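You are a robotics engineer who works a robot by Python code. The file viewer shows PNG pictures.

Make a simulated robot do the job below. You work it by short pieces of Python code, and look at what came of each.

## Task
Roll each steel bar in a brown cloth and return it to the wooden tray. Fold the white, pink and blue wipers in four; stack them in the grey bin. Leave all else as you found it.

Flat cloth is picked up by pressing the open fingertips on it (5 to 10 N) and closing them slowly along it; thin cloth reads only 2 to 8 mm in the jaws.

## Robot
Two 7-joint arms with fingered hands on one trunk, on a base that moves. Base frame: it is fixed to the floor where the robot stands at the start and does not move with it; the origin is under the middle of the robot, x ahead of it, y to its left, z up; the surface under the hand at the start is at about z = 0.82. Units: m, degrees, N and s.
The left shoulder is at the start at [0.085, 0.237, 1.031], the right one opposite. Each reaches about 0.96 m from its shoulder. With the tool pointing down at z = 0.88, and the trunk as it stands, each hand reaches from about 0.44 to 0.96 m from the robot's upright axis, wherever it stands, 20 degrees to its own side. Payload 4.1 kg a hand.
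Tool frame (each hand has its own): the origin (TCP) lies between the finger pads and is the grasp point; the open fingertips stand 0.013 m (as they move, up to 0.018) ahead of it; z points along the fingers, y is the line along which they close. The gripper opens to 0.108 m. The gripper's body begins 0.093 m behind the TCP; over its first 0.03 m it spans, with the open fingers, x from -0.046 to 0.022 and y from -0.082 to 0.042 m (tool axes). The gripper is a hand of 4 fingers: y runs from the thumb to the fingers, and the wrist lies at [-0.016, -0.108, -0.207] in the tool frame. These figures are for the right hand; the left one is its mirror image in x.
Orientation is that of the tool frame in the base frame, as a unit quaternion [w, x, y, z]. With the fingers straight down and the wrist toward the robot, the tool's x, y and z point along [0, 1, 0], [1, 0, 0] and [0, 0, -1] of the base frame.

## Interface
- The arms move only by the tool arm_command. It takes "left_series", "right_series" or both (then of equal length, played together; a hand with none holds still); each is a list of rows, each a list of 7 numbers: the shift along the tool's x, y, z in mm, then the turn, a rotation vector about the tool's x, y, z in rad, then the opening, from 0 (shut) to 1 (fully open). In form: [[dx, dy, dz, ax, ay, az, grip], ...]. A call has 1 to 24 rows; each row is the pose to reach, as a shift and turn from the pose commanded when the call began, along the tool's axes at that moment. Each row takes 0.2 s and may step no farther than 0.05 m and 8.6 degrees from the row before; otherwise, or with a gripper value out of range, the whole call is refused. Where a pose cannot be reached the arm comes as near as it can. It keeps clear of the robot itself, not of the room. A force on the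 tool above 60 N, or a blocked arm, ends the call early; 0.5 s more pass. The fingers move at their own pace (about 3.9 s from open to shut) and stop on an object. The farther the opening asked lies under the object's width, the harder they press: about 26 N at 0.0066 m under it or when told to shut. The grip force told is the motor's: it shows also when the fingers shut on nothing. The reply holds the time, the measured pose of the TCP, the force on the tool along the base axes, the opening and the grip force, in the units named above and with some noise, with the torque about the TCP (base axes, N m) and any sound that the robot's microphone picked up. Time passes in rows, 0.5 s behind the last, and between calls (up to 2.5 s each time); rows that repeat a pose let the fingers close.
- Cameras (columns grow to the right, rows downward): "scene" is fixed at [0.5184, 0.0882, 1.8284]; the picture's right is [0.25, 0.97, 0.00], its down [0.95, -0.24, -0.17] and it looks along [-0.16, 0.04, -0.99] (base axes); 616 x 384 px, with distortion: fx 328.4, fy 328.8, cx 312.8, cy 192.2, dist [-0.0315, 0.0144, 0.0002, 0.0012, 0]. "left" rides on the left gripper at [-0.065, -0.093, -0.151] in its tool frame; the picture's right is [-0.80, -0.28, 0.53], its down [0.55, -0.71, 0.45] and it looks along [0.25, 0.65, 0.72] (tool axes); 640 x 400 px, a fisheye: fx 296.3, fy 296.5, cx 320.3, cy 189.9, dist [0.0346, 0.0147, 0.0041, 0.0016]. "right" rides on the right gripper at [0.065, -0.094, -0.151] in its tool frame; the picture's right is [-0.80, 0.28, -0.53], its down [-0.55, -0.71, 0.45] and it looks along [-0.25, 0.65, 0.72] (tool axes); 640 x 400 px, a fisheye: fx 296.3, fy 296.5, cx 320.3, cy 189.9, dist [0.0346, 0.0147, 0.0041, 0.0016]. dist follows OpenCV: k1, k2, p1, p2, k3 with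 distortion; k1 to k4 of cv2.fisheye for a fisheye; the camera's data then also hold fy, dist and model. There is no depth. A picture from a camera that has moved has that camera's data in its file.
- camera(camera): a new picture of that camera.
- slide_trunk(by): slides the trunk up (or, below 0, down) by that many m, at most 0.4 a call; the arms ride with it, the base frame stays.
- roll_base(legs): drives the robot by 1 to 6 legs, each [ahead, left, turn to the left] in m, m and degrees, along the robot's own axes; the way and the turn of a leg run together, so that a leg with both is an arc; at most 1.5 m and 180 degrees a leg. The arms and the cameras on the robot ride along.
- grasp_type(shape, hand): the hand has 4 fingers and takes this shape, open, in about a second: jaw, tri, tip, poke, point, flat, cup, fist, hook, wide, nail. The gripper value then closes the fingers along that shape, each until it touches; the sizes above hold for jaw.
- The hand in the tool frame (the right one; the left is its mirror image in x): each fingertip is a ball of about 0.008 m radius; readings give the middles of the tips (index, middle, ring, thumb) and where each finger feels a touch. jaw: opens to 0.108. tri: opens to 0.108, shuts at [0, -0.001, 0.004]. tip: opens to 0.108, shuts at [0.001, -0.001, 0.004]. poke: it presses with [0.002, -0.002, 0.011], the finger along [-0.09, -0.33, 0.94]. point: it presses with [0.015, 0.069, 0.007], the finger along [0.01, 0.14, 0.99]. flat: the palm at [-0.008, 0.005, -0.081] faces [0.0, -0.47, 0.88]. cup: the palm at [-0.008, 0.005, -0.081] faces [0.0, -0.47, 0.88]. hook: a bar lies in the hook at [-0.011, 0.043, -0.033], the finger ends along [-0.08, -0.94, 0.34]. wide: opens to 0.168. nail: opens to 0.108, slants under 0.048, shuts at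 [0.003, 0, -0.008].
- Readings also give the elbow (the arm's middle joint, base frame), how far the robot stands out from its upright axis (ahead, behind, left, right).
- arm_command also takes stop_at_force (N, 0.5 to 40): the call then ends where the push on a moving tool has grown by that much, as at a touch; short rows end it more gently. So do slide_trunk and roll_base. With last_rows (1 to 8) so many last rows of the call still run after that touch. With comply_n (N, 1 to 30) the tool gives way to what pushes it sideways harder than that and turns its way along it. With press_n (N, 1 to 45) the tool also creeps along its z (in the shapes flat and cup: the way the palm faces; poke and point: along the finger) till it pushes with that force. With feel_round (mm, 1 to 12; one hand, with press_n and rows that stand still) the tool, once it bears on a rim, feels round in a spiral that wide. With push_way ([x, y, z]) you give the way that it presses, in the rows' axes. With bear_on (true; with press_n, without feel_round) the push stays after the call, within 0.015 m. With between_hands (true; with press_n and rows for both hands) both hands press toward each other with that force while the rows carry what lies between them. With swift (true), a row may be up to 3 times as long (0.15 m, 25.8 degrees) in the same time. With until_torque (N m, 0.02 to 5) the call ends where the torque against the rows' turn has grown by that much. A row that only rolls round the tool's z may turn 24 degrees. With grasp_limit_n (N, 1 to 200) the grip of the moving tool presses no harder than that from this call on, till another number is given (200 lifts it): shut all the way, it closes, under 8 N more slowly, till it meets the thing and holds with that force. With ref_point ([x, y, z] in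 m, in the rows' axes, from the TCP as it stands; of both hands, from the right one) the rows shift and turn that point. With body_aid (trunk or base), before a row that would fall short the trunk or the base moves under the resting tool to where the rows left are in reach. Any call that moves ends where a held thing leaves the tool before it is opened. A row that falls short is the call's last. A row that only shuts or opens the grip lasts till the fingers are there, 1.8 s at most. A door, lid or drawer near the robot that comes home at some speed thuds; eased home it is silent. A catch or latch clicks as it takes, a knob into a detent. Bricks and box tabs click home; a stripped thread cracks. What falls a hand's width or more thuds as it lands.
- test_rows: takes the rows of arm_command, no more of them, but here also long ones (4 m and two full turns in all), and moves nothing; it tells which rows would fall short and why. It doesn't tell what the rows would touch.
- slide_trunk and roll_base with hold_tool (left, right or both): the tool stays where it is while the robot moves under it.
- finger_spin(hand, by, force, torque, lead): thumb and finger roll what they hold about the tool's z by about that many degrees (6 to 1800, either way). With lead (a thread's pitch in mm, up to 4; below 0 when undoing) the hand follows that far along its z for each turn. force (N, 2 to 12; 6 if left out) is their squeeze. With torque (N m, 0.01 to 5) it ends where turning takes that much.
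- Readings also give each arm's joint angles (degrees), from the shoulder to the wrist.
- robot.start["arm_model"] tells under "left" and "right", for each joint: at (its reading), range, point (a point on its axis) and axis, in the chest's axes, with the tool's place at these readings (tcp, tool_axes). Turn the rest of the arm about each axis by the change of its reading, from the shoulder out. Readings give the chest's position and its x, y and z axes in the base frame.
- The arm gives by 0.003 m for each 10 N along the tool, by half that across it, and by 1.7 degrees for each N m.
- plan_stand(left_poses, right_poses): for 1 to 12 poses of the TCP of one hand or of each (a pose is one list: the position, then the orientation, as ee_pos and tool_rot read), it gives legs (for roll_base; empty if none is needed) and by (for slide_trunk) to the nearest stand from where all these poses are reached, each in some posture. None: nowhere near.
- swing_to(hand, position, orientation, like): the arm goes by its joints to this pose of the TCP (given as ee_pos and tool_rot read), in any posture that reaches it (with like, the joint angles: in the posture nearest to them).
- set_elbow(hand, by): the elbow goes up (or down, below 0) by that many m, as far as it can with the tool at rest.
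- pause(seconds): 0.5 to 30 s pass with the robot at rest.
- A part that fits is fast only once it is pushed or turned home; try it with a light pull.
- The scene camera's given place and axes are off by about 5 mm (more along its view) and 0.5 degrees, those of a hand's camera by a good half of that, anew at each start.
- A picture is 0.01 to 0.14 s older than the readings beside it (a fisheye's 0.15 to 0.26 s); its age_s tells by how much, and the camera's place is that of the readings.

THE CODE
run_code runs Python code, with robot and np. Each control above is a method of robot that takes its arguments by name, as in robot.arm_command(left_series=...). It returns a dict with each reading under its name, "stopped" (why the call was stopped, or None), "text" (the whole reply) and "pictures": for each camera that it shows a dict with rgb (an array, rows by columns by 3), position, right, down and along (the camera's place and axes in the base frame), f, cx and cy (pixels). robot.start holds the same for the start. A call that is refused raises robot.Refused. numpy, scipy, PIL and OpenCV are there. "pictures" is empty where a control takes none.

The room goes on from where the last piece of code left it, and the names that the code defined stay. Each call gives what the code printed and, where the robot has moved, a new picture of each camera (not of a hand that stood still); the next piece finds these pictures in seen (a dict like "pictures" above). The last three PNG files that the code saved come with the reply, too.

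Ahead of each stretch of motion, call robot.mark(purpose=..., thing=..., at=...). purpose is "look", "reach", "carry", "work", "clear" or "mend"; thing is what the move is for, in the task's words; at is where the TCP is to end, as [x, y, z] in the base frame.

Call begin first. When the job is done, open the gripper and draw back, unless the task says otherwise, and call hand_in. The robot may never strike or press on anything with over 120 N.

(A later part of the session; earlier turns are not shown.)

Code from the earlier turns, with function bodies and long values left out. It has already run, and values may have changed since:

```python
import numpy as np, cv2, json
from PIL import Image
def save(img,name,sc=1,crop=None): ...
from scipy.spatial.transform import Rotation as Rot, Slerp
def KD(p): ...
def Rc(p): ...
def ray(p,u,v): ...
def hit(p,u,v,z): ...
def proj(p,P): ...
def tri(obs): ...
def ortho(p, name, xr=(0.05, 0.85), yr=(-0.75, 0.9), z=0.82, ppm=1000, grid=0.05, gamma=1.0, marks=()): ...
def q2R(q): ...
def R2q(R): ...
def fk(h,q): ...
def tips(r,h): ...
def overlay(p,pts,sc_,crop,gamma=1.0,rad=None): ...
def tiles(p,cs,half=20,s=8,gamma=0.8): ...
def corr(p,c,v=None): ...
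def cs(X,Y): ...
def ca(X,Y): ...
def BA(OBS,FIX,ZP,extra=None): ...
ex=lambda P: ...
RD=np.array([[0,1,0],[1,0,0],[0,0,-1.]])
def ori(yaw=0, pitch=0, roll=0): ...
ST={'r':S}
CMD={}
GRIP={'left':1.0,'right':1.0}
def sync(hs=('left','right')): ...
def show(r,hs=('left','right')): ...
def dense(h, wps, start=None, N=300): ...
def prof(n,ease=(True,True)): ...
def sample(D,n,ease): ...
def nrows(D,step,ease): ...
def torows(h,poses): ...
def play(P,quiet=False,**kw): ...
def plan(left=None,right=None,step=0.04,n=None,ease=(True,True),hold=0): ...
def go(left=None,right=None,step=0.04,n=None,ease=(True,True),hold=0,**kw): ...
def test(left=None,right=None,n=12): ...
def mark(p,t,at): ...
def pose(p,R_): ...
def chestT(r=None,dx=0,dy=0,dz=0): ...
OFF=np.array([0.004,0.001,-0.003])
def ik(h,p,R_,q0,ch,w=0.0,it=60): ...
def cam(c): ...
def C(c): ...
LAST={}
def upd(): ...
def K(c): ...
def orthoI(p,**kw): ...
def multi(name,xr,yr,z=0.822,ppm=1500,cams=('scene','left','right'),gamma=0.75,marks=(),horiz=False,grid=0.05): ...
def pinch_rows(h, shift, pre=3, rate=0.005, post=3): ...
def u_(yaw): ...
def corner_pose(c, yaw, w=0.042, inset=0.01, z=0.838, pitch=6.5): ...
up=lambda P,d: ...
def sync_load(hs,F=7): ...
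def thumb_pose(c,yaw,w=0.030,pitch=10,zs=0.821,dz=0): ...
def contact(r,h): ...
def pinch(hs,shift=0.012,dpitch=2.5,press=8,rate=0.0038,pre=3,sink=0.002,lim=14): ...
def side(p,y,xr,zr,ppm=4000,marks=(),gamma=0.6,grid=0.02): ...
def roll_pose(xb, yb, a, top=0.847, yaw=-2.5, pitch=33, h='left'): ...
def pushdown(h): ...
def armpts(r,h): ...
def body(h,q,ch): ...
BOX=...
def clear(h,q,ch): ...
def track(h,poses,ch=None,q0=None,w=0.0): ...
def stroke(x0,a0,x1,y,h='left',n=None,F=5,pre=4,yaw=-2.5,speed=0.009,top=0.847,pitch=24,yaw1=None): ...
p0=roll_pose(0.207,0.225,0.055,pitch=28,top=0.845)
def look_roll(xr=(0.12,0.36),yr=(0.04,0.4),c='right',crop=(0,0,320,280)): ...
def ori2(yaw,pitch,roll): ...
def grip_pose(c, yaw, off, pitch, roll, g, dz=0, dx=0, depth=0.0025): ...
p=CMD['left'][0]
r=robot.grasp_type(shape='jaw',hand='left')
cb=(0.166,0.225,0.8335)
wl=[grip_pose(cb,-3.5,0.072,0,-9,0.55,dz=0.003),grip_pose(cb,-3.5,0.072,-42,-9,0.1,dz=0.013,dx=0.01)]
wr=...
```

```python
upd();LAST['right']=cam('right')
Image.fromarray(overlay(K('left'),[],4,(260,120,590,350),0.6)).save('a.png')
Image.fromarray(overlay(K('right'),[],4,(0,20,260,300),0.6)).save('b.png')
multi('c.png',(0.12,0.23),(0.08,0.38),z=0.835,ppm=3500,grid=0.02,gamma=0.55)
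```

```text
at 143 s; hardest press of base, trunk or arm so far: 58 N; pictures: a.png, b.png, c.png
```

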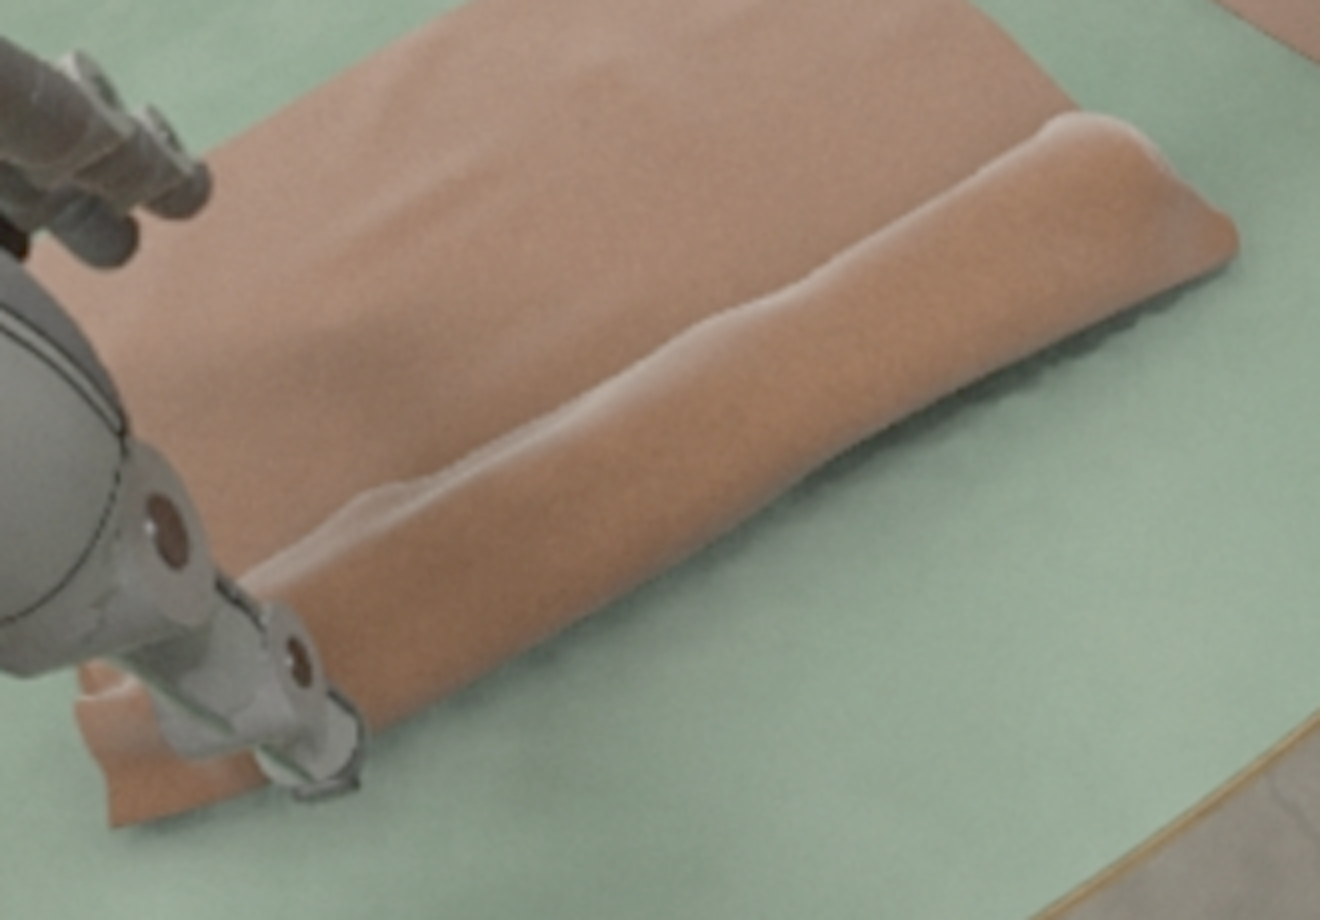

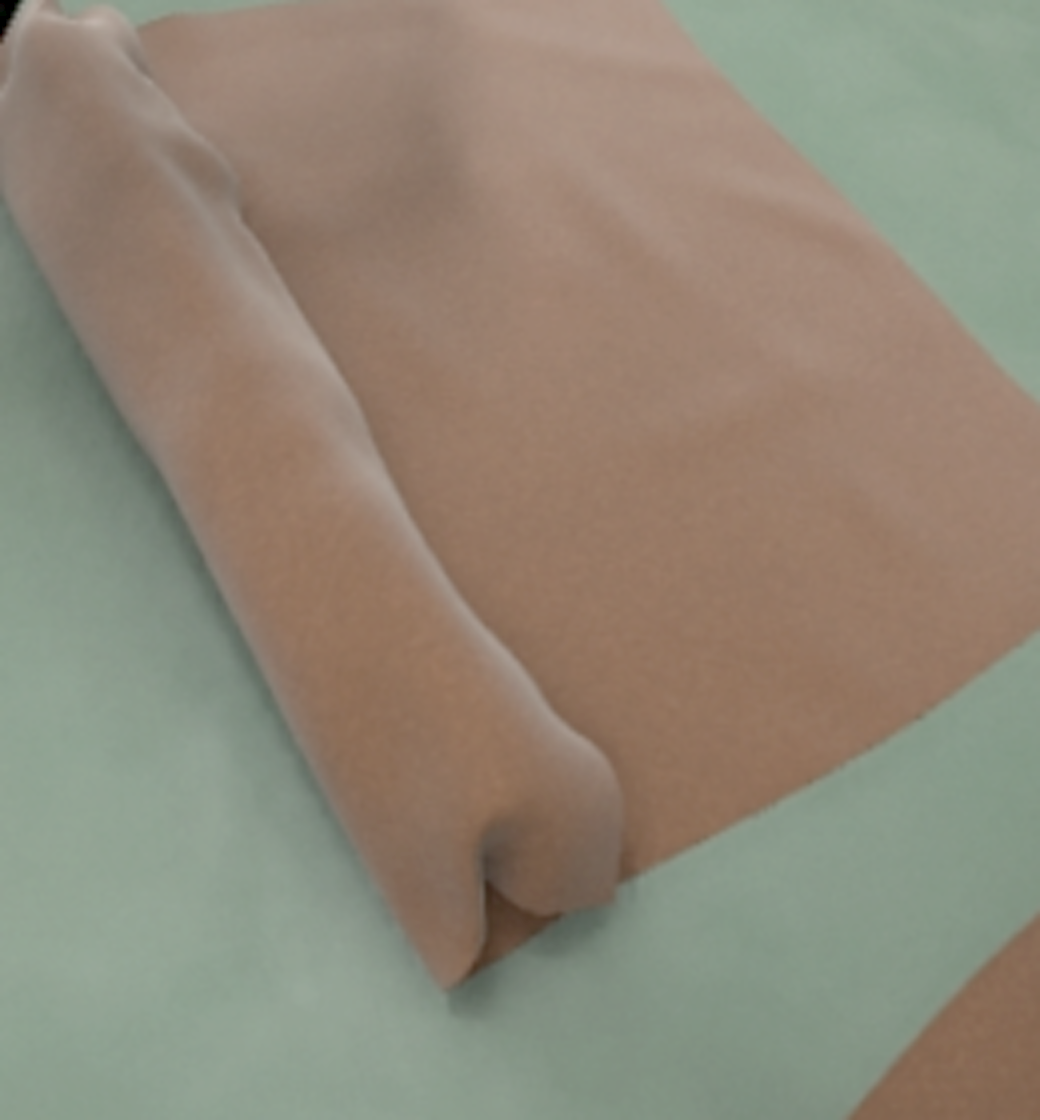

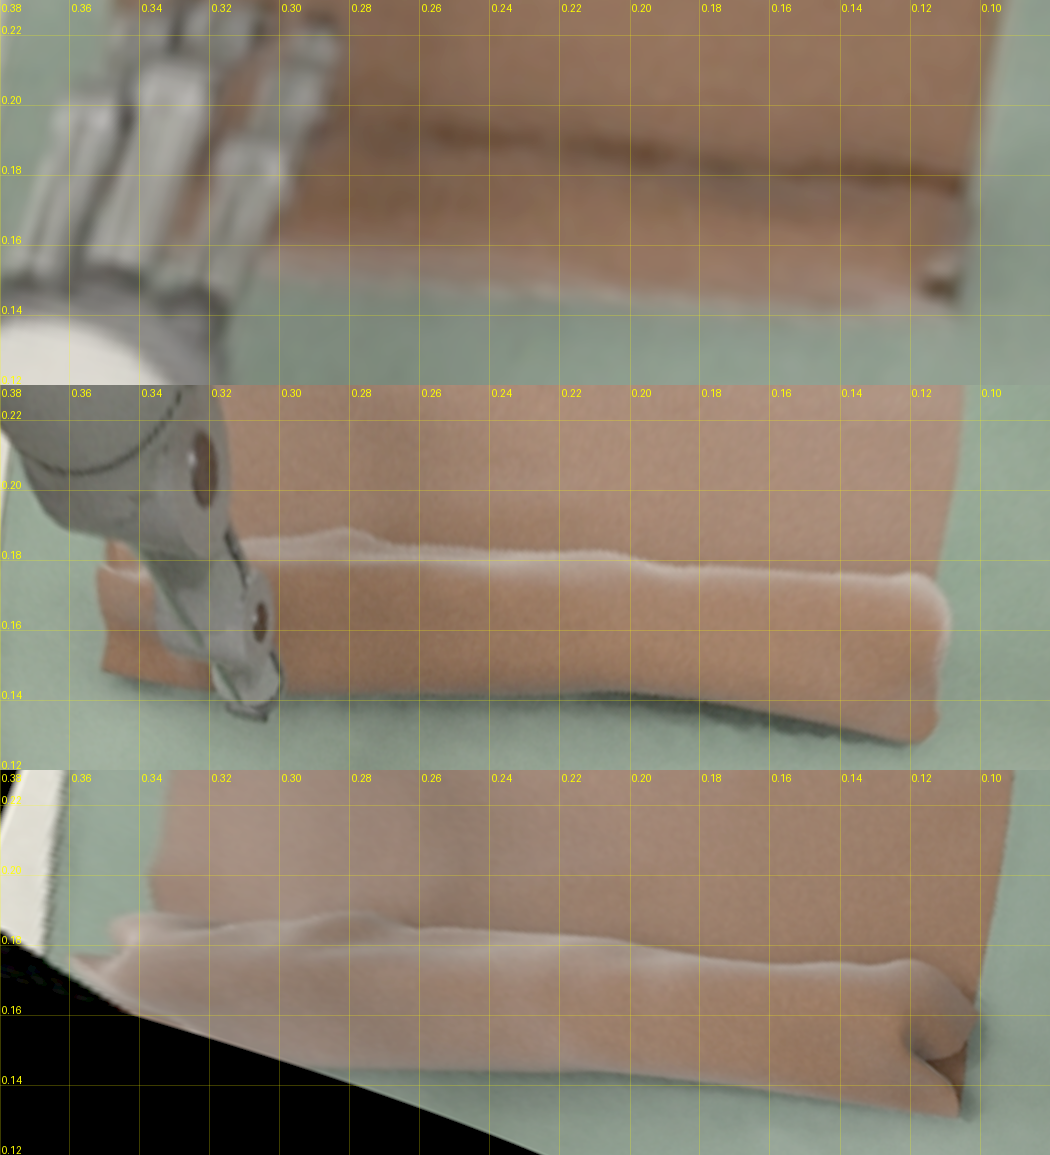

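```python
sync()
cb=(0.1625,0.225,0.8335)
gl=lambda **k:grip_pose(cb,-3.3,0.070,k.get('p',0),-9,k['g'],dz=k.get('dz',0),dx=k.get('dx',0))
gr=lambda **k:grip_pose(cb,-3.3,-0.072,k.get('p',0),9,k['g'],dz=k.get('dz',0),dx=k.get('dx',0))
mark('reach','steel bar in brown cloth',gr(g=.55,dz=.002)[0])
r=go(left=[gl(g=.58,dz=0.03,dx=.003)],right=[gr(g=.58,dz=0.04,dx=.02),gr(g=.58,dz=0.03,dx=.003)],n=9,quiet=True)
r=go(left=[gl(g=.58,dz=0.002,dx=.003)],right=[gr(g=.58,dz=0.002,dx=.003)],n=4)
mark('work','steel bar in brown cloth',gr(g=.15,dz=.002)[0])
r=go(left=[gl(g=.16,dz=0.0015)],right=[gr(g=.16,dz=0.0015)],n=8,ease=(False,False),hold=2)
print(r['left_fingertips'],r['right_fingertips'])
```

```text
t 147.8 stopped: None | base [-0.4648, 0.0724, -0.7] chest z 1.1341
  left [0.1701, 0.2951, 0.8384] yaw/pitch/roll [-3.2  0.2 -8.9] F [2.0, 1.2, 0.9] T [-0.25, 0.31, -0.08] w 0.0626 gf 0.1 elb [-0.174, 0.588, 0.974] q [35.9, 55.6, -42.6, 120.7, 38.1, -72.5, 62.8]
  right [0.1615, 0.1515, 0.838] yaw/pitch/roll [-3.3  0.1  9. ] F [-0.3, 0.5, 0.1] T [0.03, 0.04, -0.16] w 0.0611 gf 0.1 elb [0.003, -0.216, 1.11] q [80.7, 26.7, -75.9, 91.0, -133.3, 74.7, -88.0]
  * left joints allow a turn about the tool's z of [220.0, -40.0]
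  * right joints allow a turn about the tool's z of [140.0, -50.0]
  * hardest press of base, trunk or arm so far 58 N
  * stops so far 1
t 151.8 stopped: None | base [-0.4648, 0.0724, -0.7] chest z 1.1342
  left [0.1671, 0.2959, 0.8391] yaw/pitch/roll [-3.3  0.2 -8.8] F [1.6, 0.6, 2.6] T [-0.15, 0.13, -0.22] w 0.0206 gf 17.3 elb [-0.176, 0.59, 0.974] q [35.5, 55.9, -42.5, 121.1, 38.1, -72.4, 62.7]
  right [0.1594, 0.151, 0.8413] yaw/pitch/roll [-3.5  0.3  9. ] F [1.6, 0.2, 6.2] T [-0.32, -0.21, -0.29] w 0.0218 gf 21.6 elb [0.004, -0.216, 1.111] q [80.9, 26.8, -75.8, 91.5, -133.4, 75.1, -87.6]
  * left_mean force [1.44, 1.47, 1.37]
  * left_touch [None, [0.01, 0.0105, 0.0038], None, [0.001, -0.0142, 0.0038]]
  * right_mean force [0.23, 0.26, 6.24]
  * right_touch [None, None, None, [-0.0014, -0.0132, 0.0063]]
  * left joints allow a turn about the tool's z of [220.0, -40.0]
  * right joints allow a turn about the tool's z of [320.0, -60.0]
  * hardest press of base, trunk or arm so far 58 N
  * stops so far 1
[[-0.0082, 0.0178, 0.0038], [0.0101, 0.0178, 0.0041], [0.0263, 0.0192, 0.0015], [0.0004, -0.0195, 0.0028]] [[0.009, 0.0187, 0.005], [-0.0102, 0.0201, 0.0034], [-0.0272, 0.0195, -0.0001], [-0.0015, -0.02, 0.0034]]
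at 152 s; hardest press of base, trunk or arm so far: 58 N; pictures: scene, right, left
```

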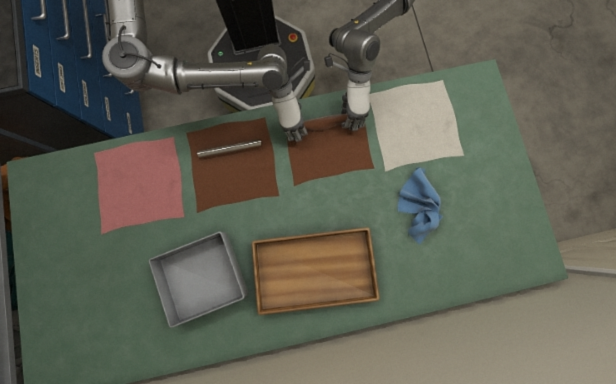

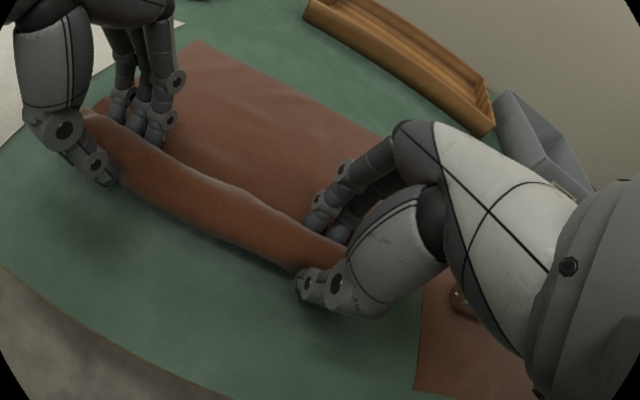

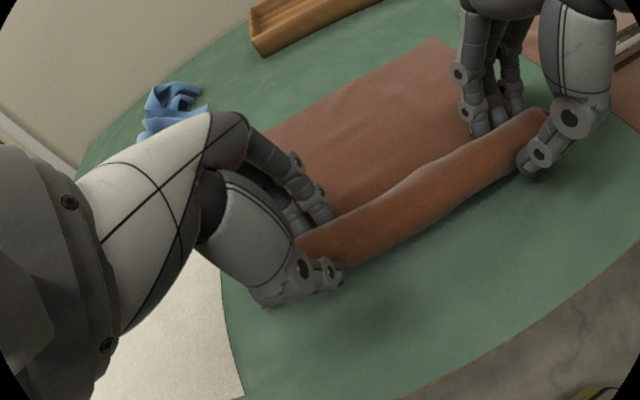

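```python
mark('work','steel bar in brown cloth',gr(g=.15,dz=.005,dx=.005,p=-22)[0])
r=go(left=[gl(g=.16,dz=0.0045,dx=0.005,p=-22)],right=[gr(g=.16,dz=0.005,dx=0.005,p=-22)],n=5)
mark('clear','steel bar in brown cloth',gr(g=.15,dz=.04)[0])
r=go(left=[gl(g=.30,dz=0.006,dx=0.005,p=-16),gl(g=.42,dz=0.008,dx=0.005,p=-8)],right=[gr(g=.30,dz=0.006,dx=0.005,p=-16),gr(g=.42,dz=0.008,dx=0.005,p=-8)],n=6,ease=(True,False),quiet=True)
r=go(left=[gl(g=.45,dz=0.035,dx=0.005,p=0),((0.17,0.285,0.885),ori(-3,8),0.5)],right=[gr(g=.45,dz=0.035,dx=0.005,p=0),((0.21,0.03,0.878),ori(15,4),0.43)],step=0.035)
```

```text
t 154.6 stopped: None | base [-0.4648, 0.0724, -0.7] chest z 1.1342
  left [0.1721, 0.2949, 0.8425] yaw/pitch/roll [  0.  -22.1  -8.3] F [-2.6, 4.7, 3.3] T [-0.77, 0.32, -0.17] w 0.0191 gf 9.5 elb [-0.115, 0.558, 1.011] q [48.2, 52.5, -43.9, 107.4, 63.9, -85.8, 56.3]
  right [0.1646, 0.1522, 0.8445] yaw/pitch/roll [ -6.9 -22.2   8.5] F [0.2, -0.8, 2.5] T [0.15, -0.39, -0.02] w 0.019 gf 5.5 elb [0.004, -0.201, 1.1] q [79.6, 24.1, -70.5, 71.8, -108.9, 75.3, -109.0]
  * left_touch [None, None, None, [0.001, -0.0132, 0.0053]]
  * right_touch [None, [-0.0097, 0.0107, 0.0071], None, [-0.0014, -0.0126, 0.008]]
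  * left joints allow a turn about the tool's z of [120.0, -40.0]
  * right joints allow a turn about the tool's z of [80.0, -40.0]
  * hardest press of base, trunk or arm so far 58 N
  * stops so far 1
t 159.9 stopped: None | base [-0.4648, 0.0724, -0.7] chest z 1.1341
  left [0.1698, 0.2853, 0.885] yaw/pitch/roll [-3.3  8.4 -0. ] F [0.7, 0.5, -0.6] T [-0.06, 0.16, 0.04] w 0.0533 gf 0.0 elb [-0.155, 0.579, 0.983] q [39.7, 54.7, -45.7, 126.7, 26.9, -81.6, 65.4]
  right [0.2102, 0.028, 0.8779] yaw/pitch/roll [14.7  3.9  0.2] F [-0.9, -0.1, 0.1] T [-0.05, 0.1, 0.05] w 0.047 gf 0.1 elb [-0.024, -0.321, 1.162] q [83.1, 44.7, -79.3, 94.2, -124.8, 58.7, -116.7]
  * left joints allow a turn about the tool's z of [240.0, -90.0]
  * right joints allow a turn about the tool's z of [320.0, -30.0]
  * hardest press of base, trunk or arm so far 58 N
  * stops so far 1
at 160 s; hardest press of base, trunk or arm so far: 58 N; pictures: scene, right, left
```

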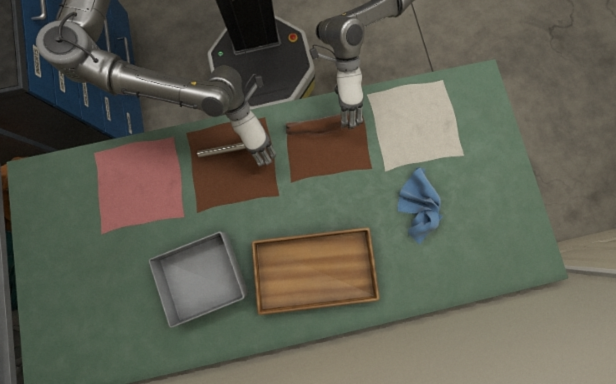

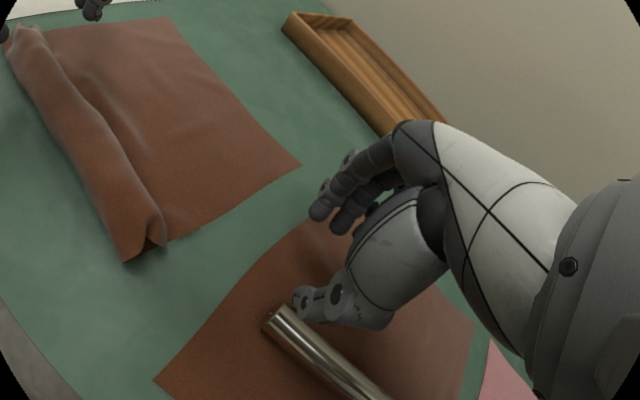

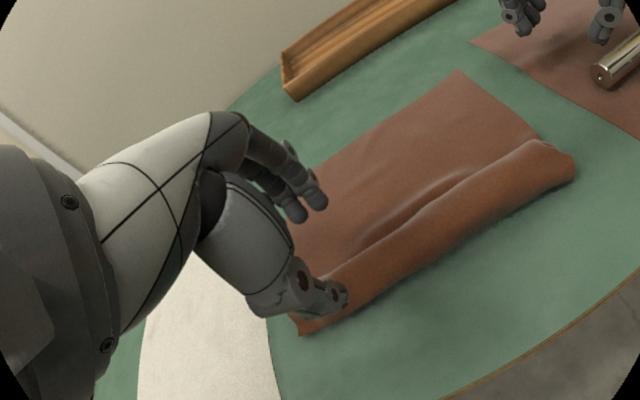

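```python
upd()
multi('c.png',(0.12,0.23),(0.08,0.38),z=0.835,ppm=3500,grid=0.02,gamma=0.55)
Image.fromarray(overlay(K('right'),[],4,(0,10,260,290),0.6)).save('b.png')
```

```text
at 160 s; hardest press of base, trunk or arm so far: 58 N; pictures: c.png, b.png
```

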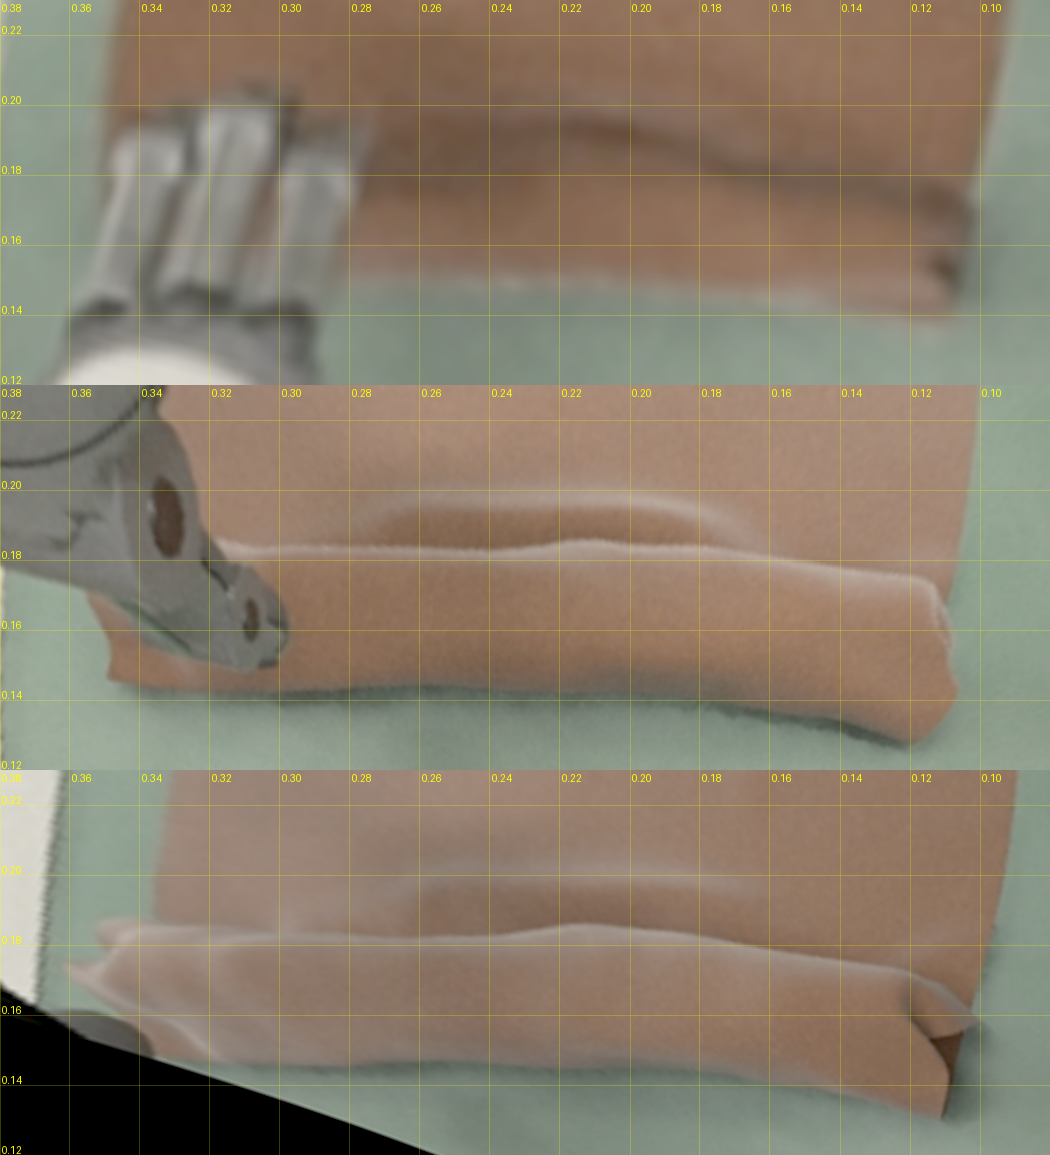

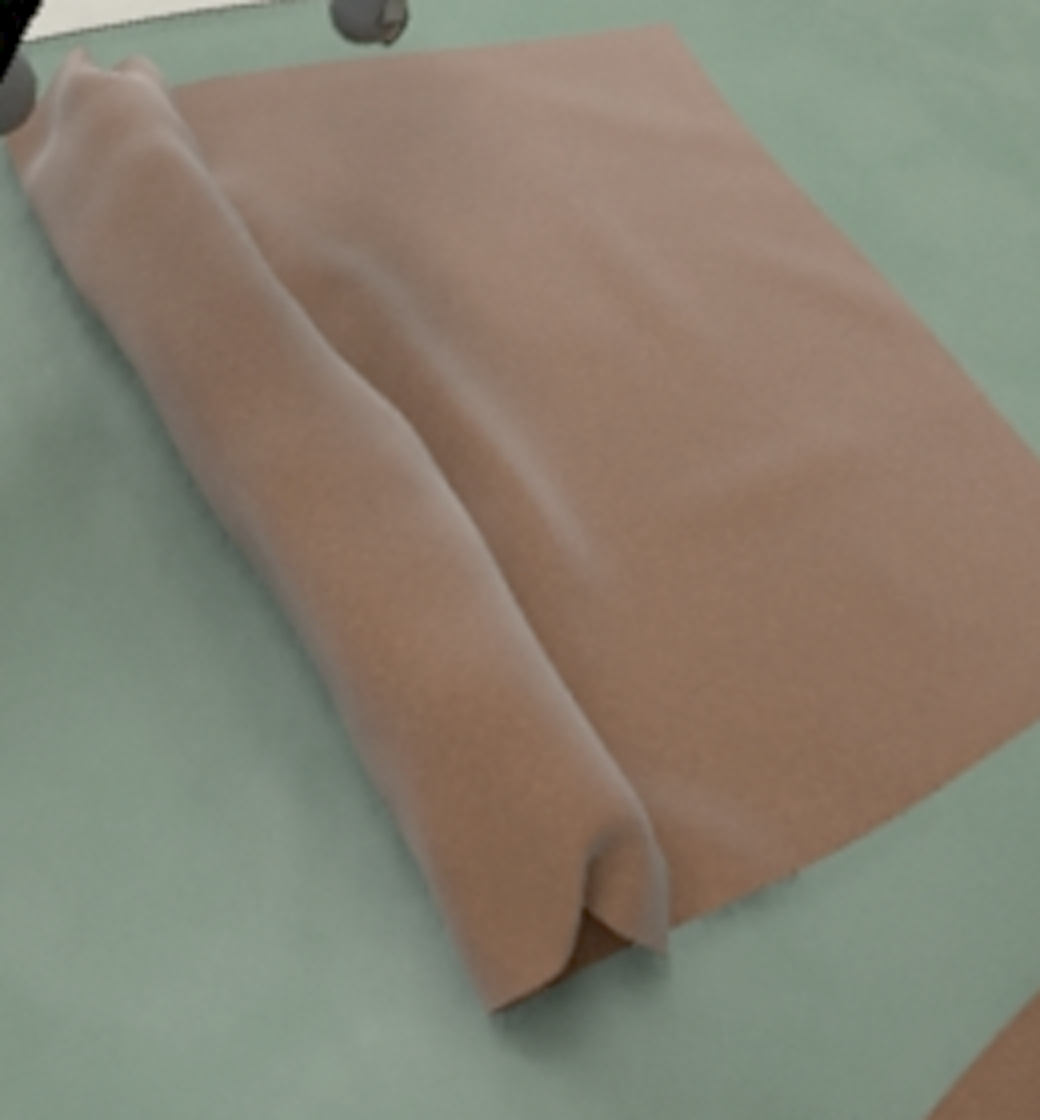

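```python
r=robot.grasp_type(shape='flat',hand='left');ST['r']=r;sync();GRIP['left']=1.0
p0=roll_pose(0.164,0.224,0.006,pitch=27,top=0.845)
mark('reach','steel bar in brown cloth',p0[0])
r=go(left=[up(p0,0.03),up(p0,0.002)],step=0.03,quiet=True)
mark('work','steel bar in brown cloth',roll_pose(0.218,0.222,0.06,pitch=27)[0])
r=stroke(0.164,0.006,0.218,0.224,pitch=27,pre=3)
look_roll()
```

```text
t 166.4 stopped: None | base [-0.4648, 0.0724, -0.7] chest z 1.1338
  left [0.2456, 0.2344, 0.7868] yaw/pitch/roll [-2.5 26.9  0.3] F [-0.3, 0.0, 0.9] T [0.04, 0.19, 0.07] w 0.1037 gf 0.0 elb [-0.166, 0.512, 0.892] q [32.7, 40.0, -53.9, 104.2, -10.7, -60.1, 74.2]
  * left joints allow a turn about the tool's z of [350.0, -140.0]
  * hardest press of base, trunk or arm so far 58 N
  * stops so far 1
at 167 s; hardest press of base, trunk or arm so far: 58 N; pictures: scene, left, a.png, b.png
```

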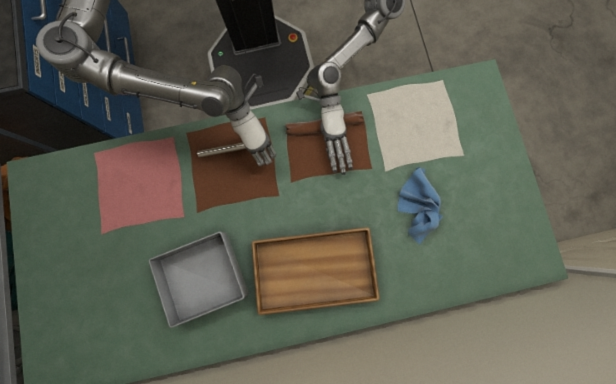

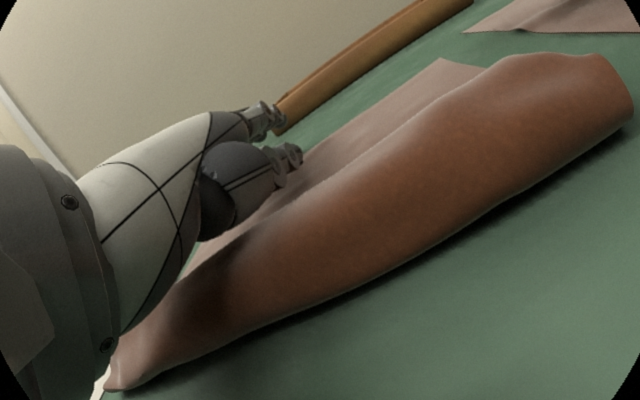

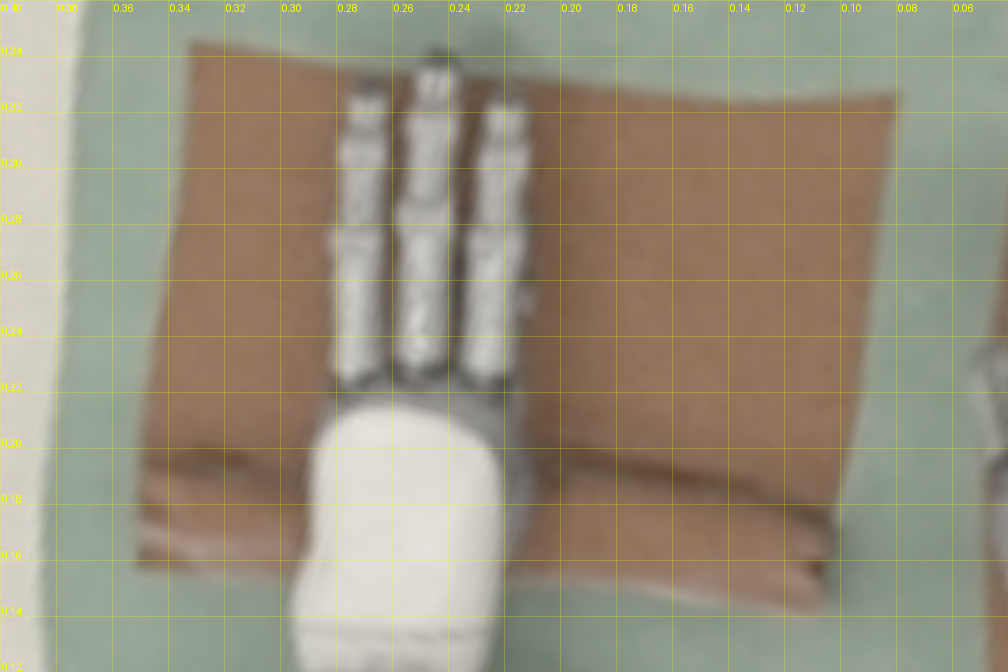

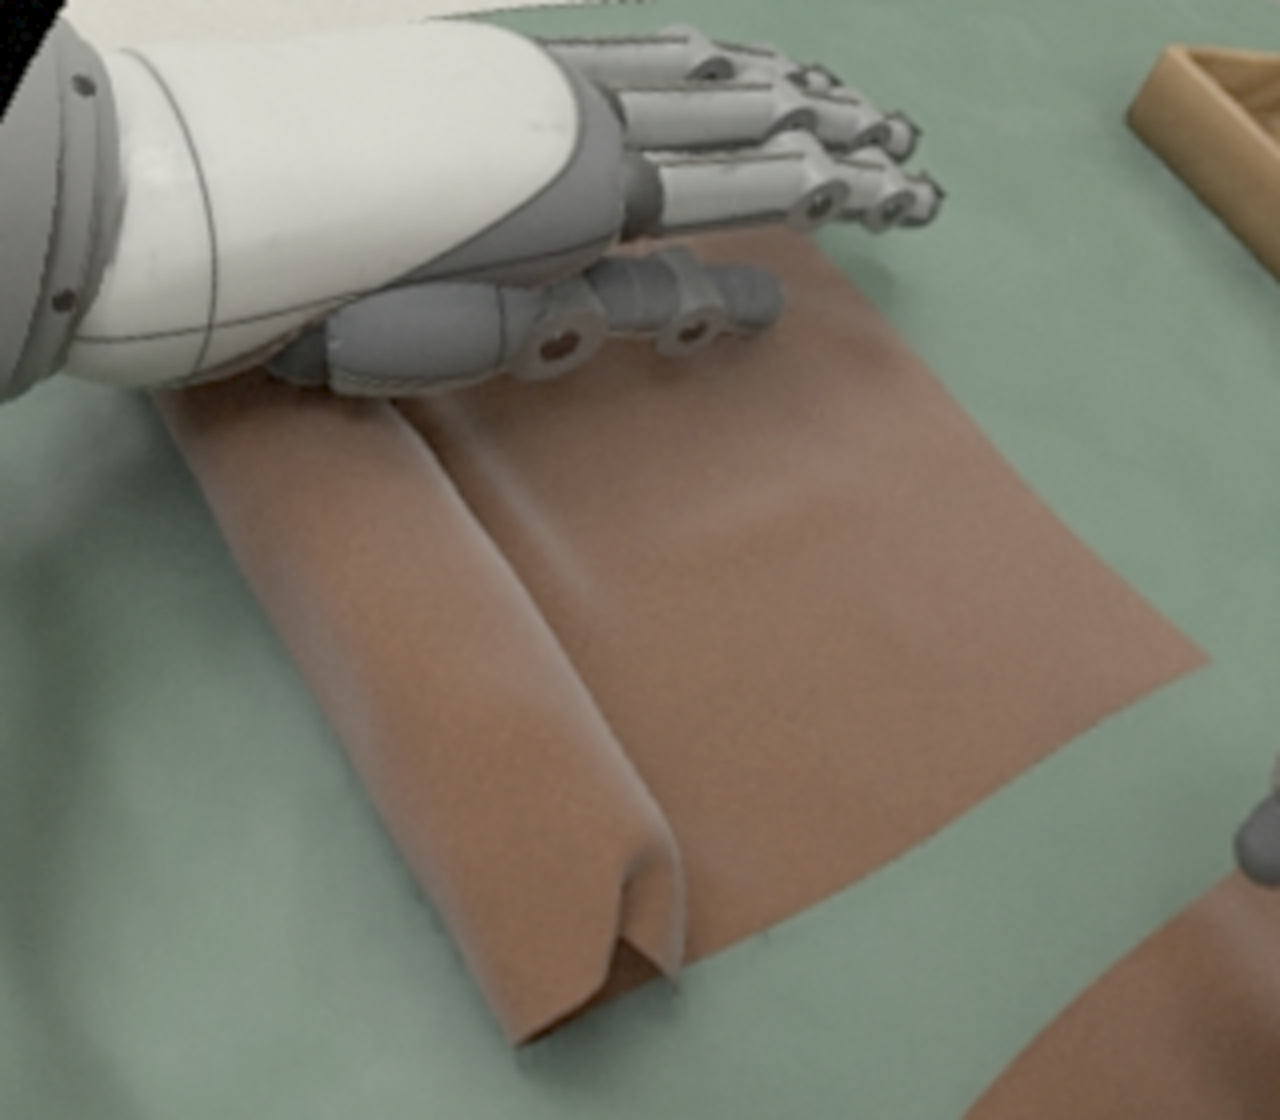

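```python
sync()
MID=np.array([0.0112,0.1084,-0.0148])
def fpose(xb,yb,s,R=0.0135,zb=0.8335,yaw=-3,pitch=20,b0=40,h='left',dz=0):
    # pose of the hand after the bar (starting at xb) has rolled by s under the middle finger
    R_=ori(yaw,pitch); al=np.radians(39-pitch); rho=R+0.008; b=np.radians(b0)-s/rho
    if b>=-al: d=np.array([s-rho*np.sin(b),rho*np.cos(b)])
    else:
        a=s-(np.radians(b0)+al)*rho; d=np.array([s+rho*np.sin(al)+a*np.cos(al),rho*np.cos(al)-a*np.sin(al)])
    tip=np.array([xb,yb,zb+dz])+u_(yaw)*d[0]+[0,0,d[1]]
    return tip-R_@(MID*([1,1,1] if h=='left' else [-1,1,1])),R_,1.0
p0=fpose(0.169,0.224,0); print(p0[0])
p=CMD['left'][0]
wl=[(p+[-0.01,0,0.022],),(p0[0]+[0.04,0,0.03],p0[1]),up(p0,0.016)]
t=test(left=wl); track('left',[(w[0],w[1] if len(w)>1 else CMD['left'][1]) for w in wl])
mark('mend','steel bar in brown cloth',p0[0])
r=go(left=wl,step=0.04)
```

```text
[0.05794472 0.21860479 0.79898752]
every row is in reach
left fingertips at the last pose, as now bent (base frame): [[0.146, 0.201, 0.875], [0.16, 0.225, 0.874], [0.151, 0.249, 0.875], [0.098, 0.203, 0.861]]
  left [0.236 0.234 0.809] err 0.0000 [ 33.  41. -53. 109.  -9. -64.  73.] elb [-0.16  0.52  0.9 ] clear (0.01, 'table') (0.031, 'table')
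  left [0.098 0.219 0.829] err 0.0000 [ 27.  44. -56. 133.  -7. -85.  72.] elb [-0.2   0.54  0.89] clear (0.05, 'table') (0.13, 'table')
  left [0.058 0.219 0.815] err 0.0001 [ 23.  44. -59. 137. -13. -86.  73.] elb [-0.22  0.55  0.87] clear (0.133, 'table') (0.149, 'table')
t 168.4 stopped: None | base [-0.4648, 0.0724, -0.7] chest z 1.1348
  left [0.0583, 0.2185, 0.8147] yaw/pitch/roll [-3.  19.9 -0.3] F [0.3, 0.1, 0.5] T [0.07, 0.08, 0.16] w 0.1037 gf 0.0 elb [-0.229, 0.545, 0.876] q [22.8, 44.4, -59.2, 136.5, -12.8, -85.7, 73.1]
  * left joints allow a turn about the tool's z of [320.0, -70.0]
  * hardest press of base, trunk or arm so far 58 N
  * stops so far 1
at 168 s; hardest press of base, trunk or arm so far: 58 N; pictures: scene, left
```

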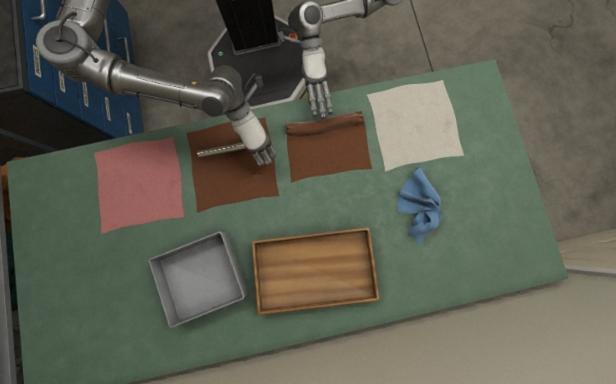

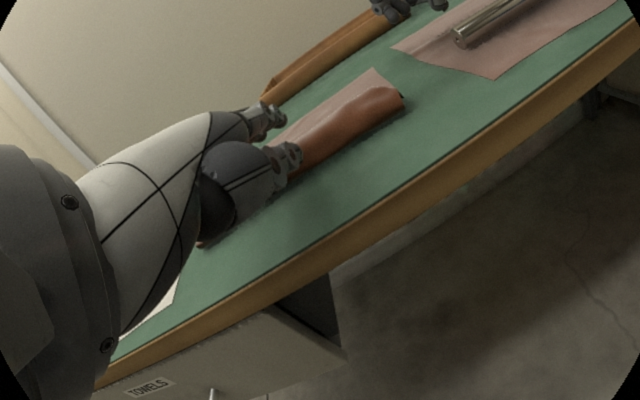

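```python
upd();LAST['right']=cam('right')
multi('c.png',(0.12,0.23),(0.08,0.38),z=0.835,ppm=3500,grid=0.02,gamma=0.55,cams=('scene','right'))
Image.fromarray(overlay(K('right'),[],4,(0,10,260,290),0.6)).save('b.png')
```

```text
at 168 s; hardest press of base, trunk or arm so far: 58 N; pictures: c.png, b.png
```

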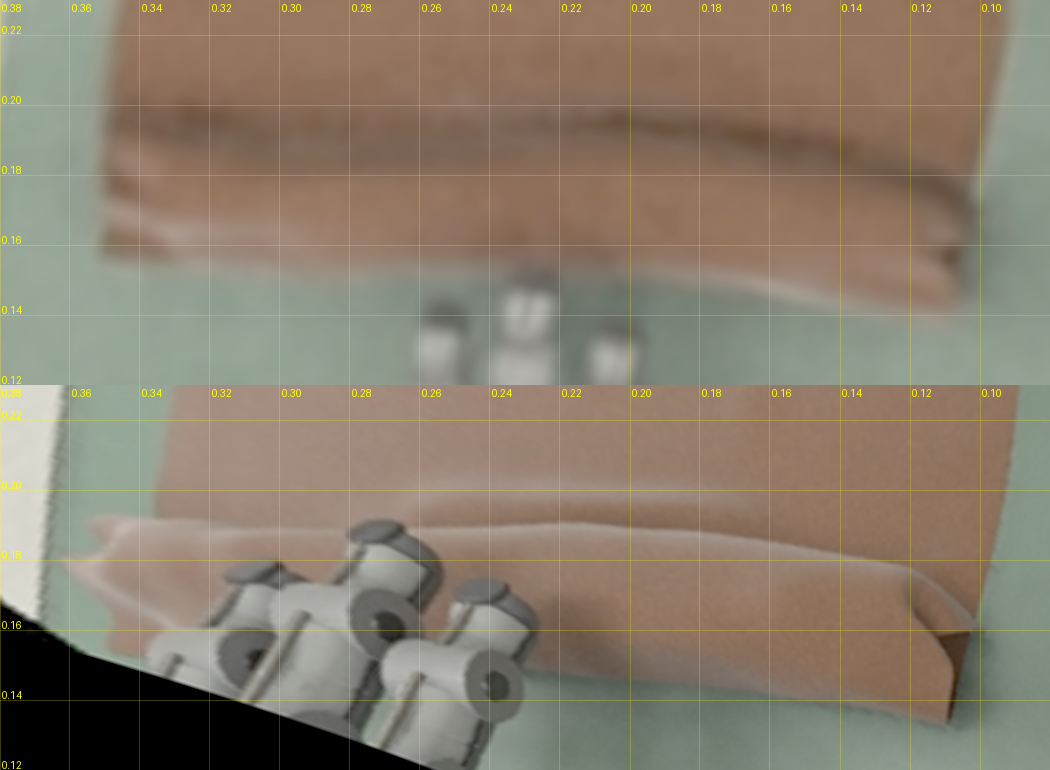

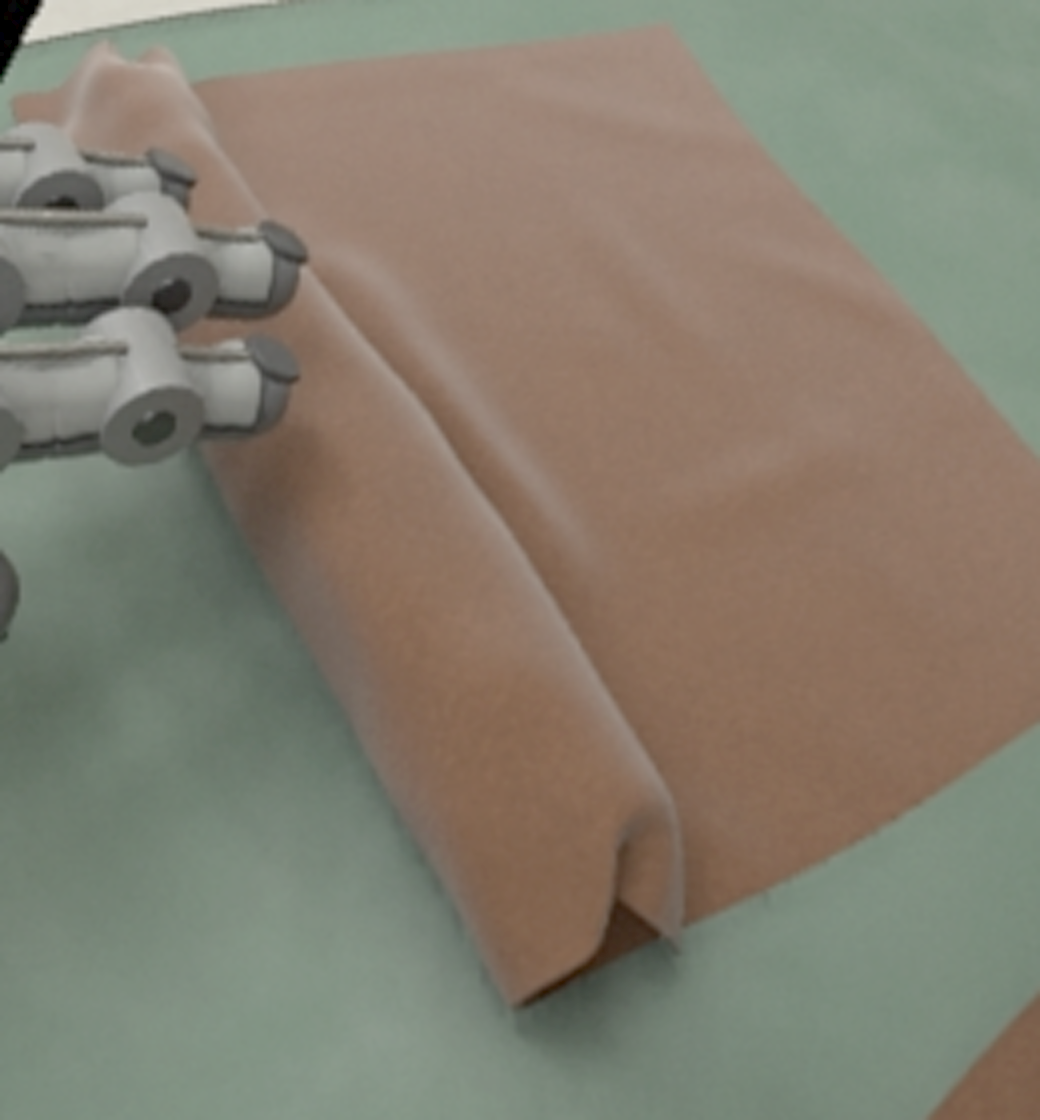

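```python
def fstroke(xb,yb,S_=0.048,h='left',F=7,n=12,pre=2,**k):
    p0=fpose(xb,yb,0,h=h,**k); off=CMD[h][0]-p0[0]; off[:2]=0
    P=[(CMD[h][0],p0[1],1.0)]*pre
    for s in prof(n)*S_:
        p=fpose(xb,yb,s,h=h,**k); P.append((p[0]+off,p[1],1.0))
    q1,err,_=ik(h,P[-1][0]-[0,0,0.005],P[-1][1],ST['r'][h+'_joint angles'],chestT()); cl=clear(h,q1,chestT())
    if cl[0]<0.012: print('too close',cl); return ST['r']
    r=play({h:P},press_n=F,push_way=pushdown(h)); sync_load([h],F-1); print(r[h+'_fingertips']); return r
sync()
p0=fpose(0.167,0.224,0)
mark('work','steel bar in brown cloth',fpose(0.167,0.224,0.048)[0])
r=go(left=[up(p0,0.0)],n=3)
r=fstroke(0.167,0.224)
look_roll()
```

```text
t 169.4 stopped: None | base [-0.4648, 0.0724, -0.7] chest z 1.1348
  left [0.0556, 0.2182, 0.7992] yaw/pitch/roll [-2.9 20.4  0.2] F [-0.8, -1.4, 0.6] T [0.25, 0.0, 0.26] w 0.1037 gf 0.1 elb [-0.239, 0.545, 0.87] q [21.1, 43.9, -60.2, 134.7, -15.7, -83.9, 73.5]
  * left joints allow a turn about the tool's z of [110.0, -70.0]
  * hardest press of base, trunk or arm so far 58 N
  * stops so far 1
t 172.7 stopped: None | base [-0.4648, 0.0724, -0.7] chest z 1.1348
  left [0.1483, 0.2138, 0.7816] yaw/pitch/roll [-2.9 20.4  0. ] F [-0.6, -0.1, 3.4] T [0.0, 0.07, 0.0] w 0.1037 gf 0.1 elb [-0.198, 0.522, 0.876] q [27.2, 40.7, -55.9, 119.7, -8.8, -73.8, 72.0]
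  * left_touch [None, None, None, [-0.019, 0.055, -0.0198]]
  * left joints allow a turn about the tool's z of [90.0, -90.0]
  * hardest press of base, trunk or arm so far 58 N
  * stops so far 1
[[-0.0117, 0.1046, -0.027], [0.0115, 0.1172, -0.0258], [0.0348, 0.1047, -0.0264], [-0.0139, 0.0535, -0.031]]
at 173 s; hardest press of base, trunk or arm so far: 58 N; pictures: scene, left, a.png, b.png
```

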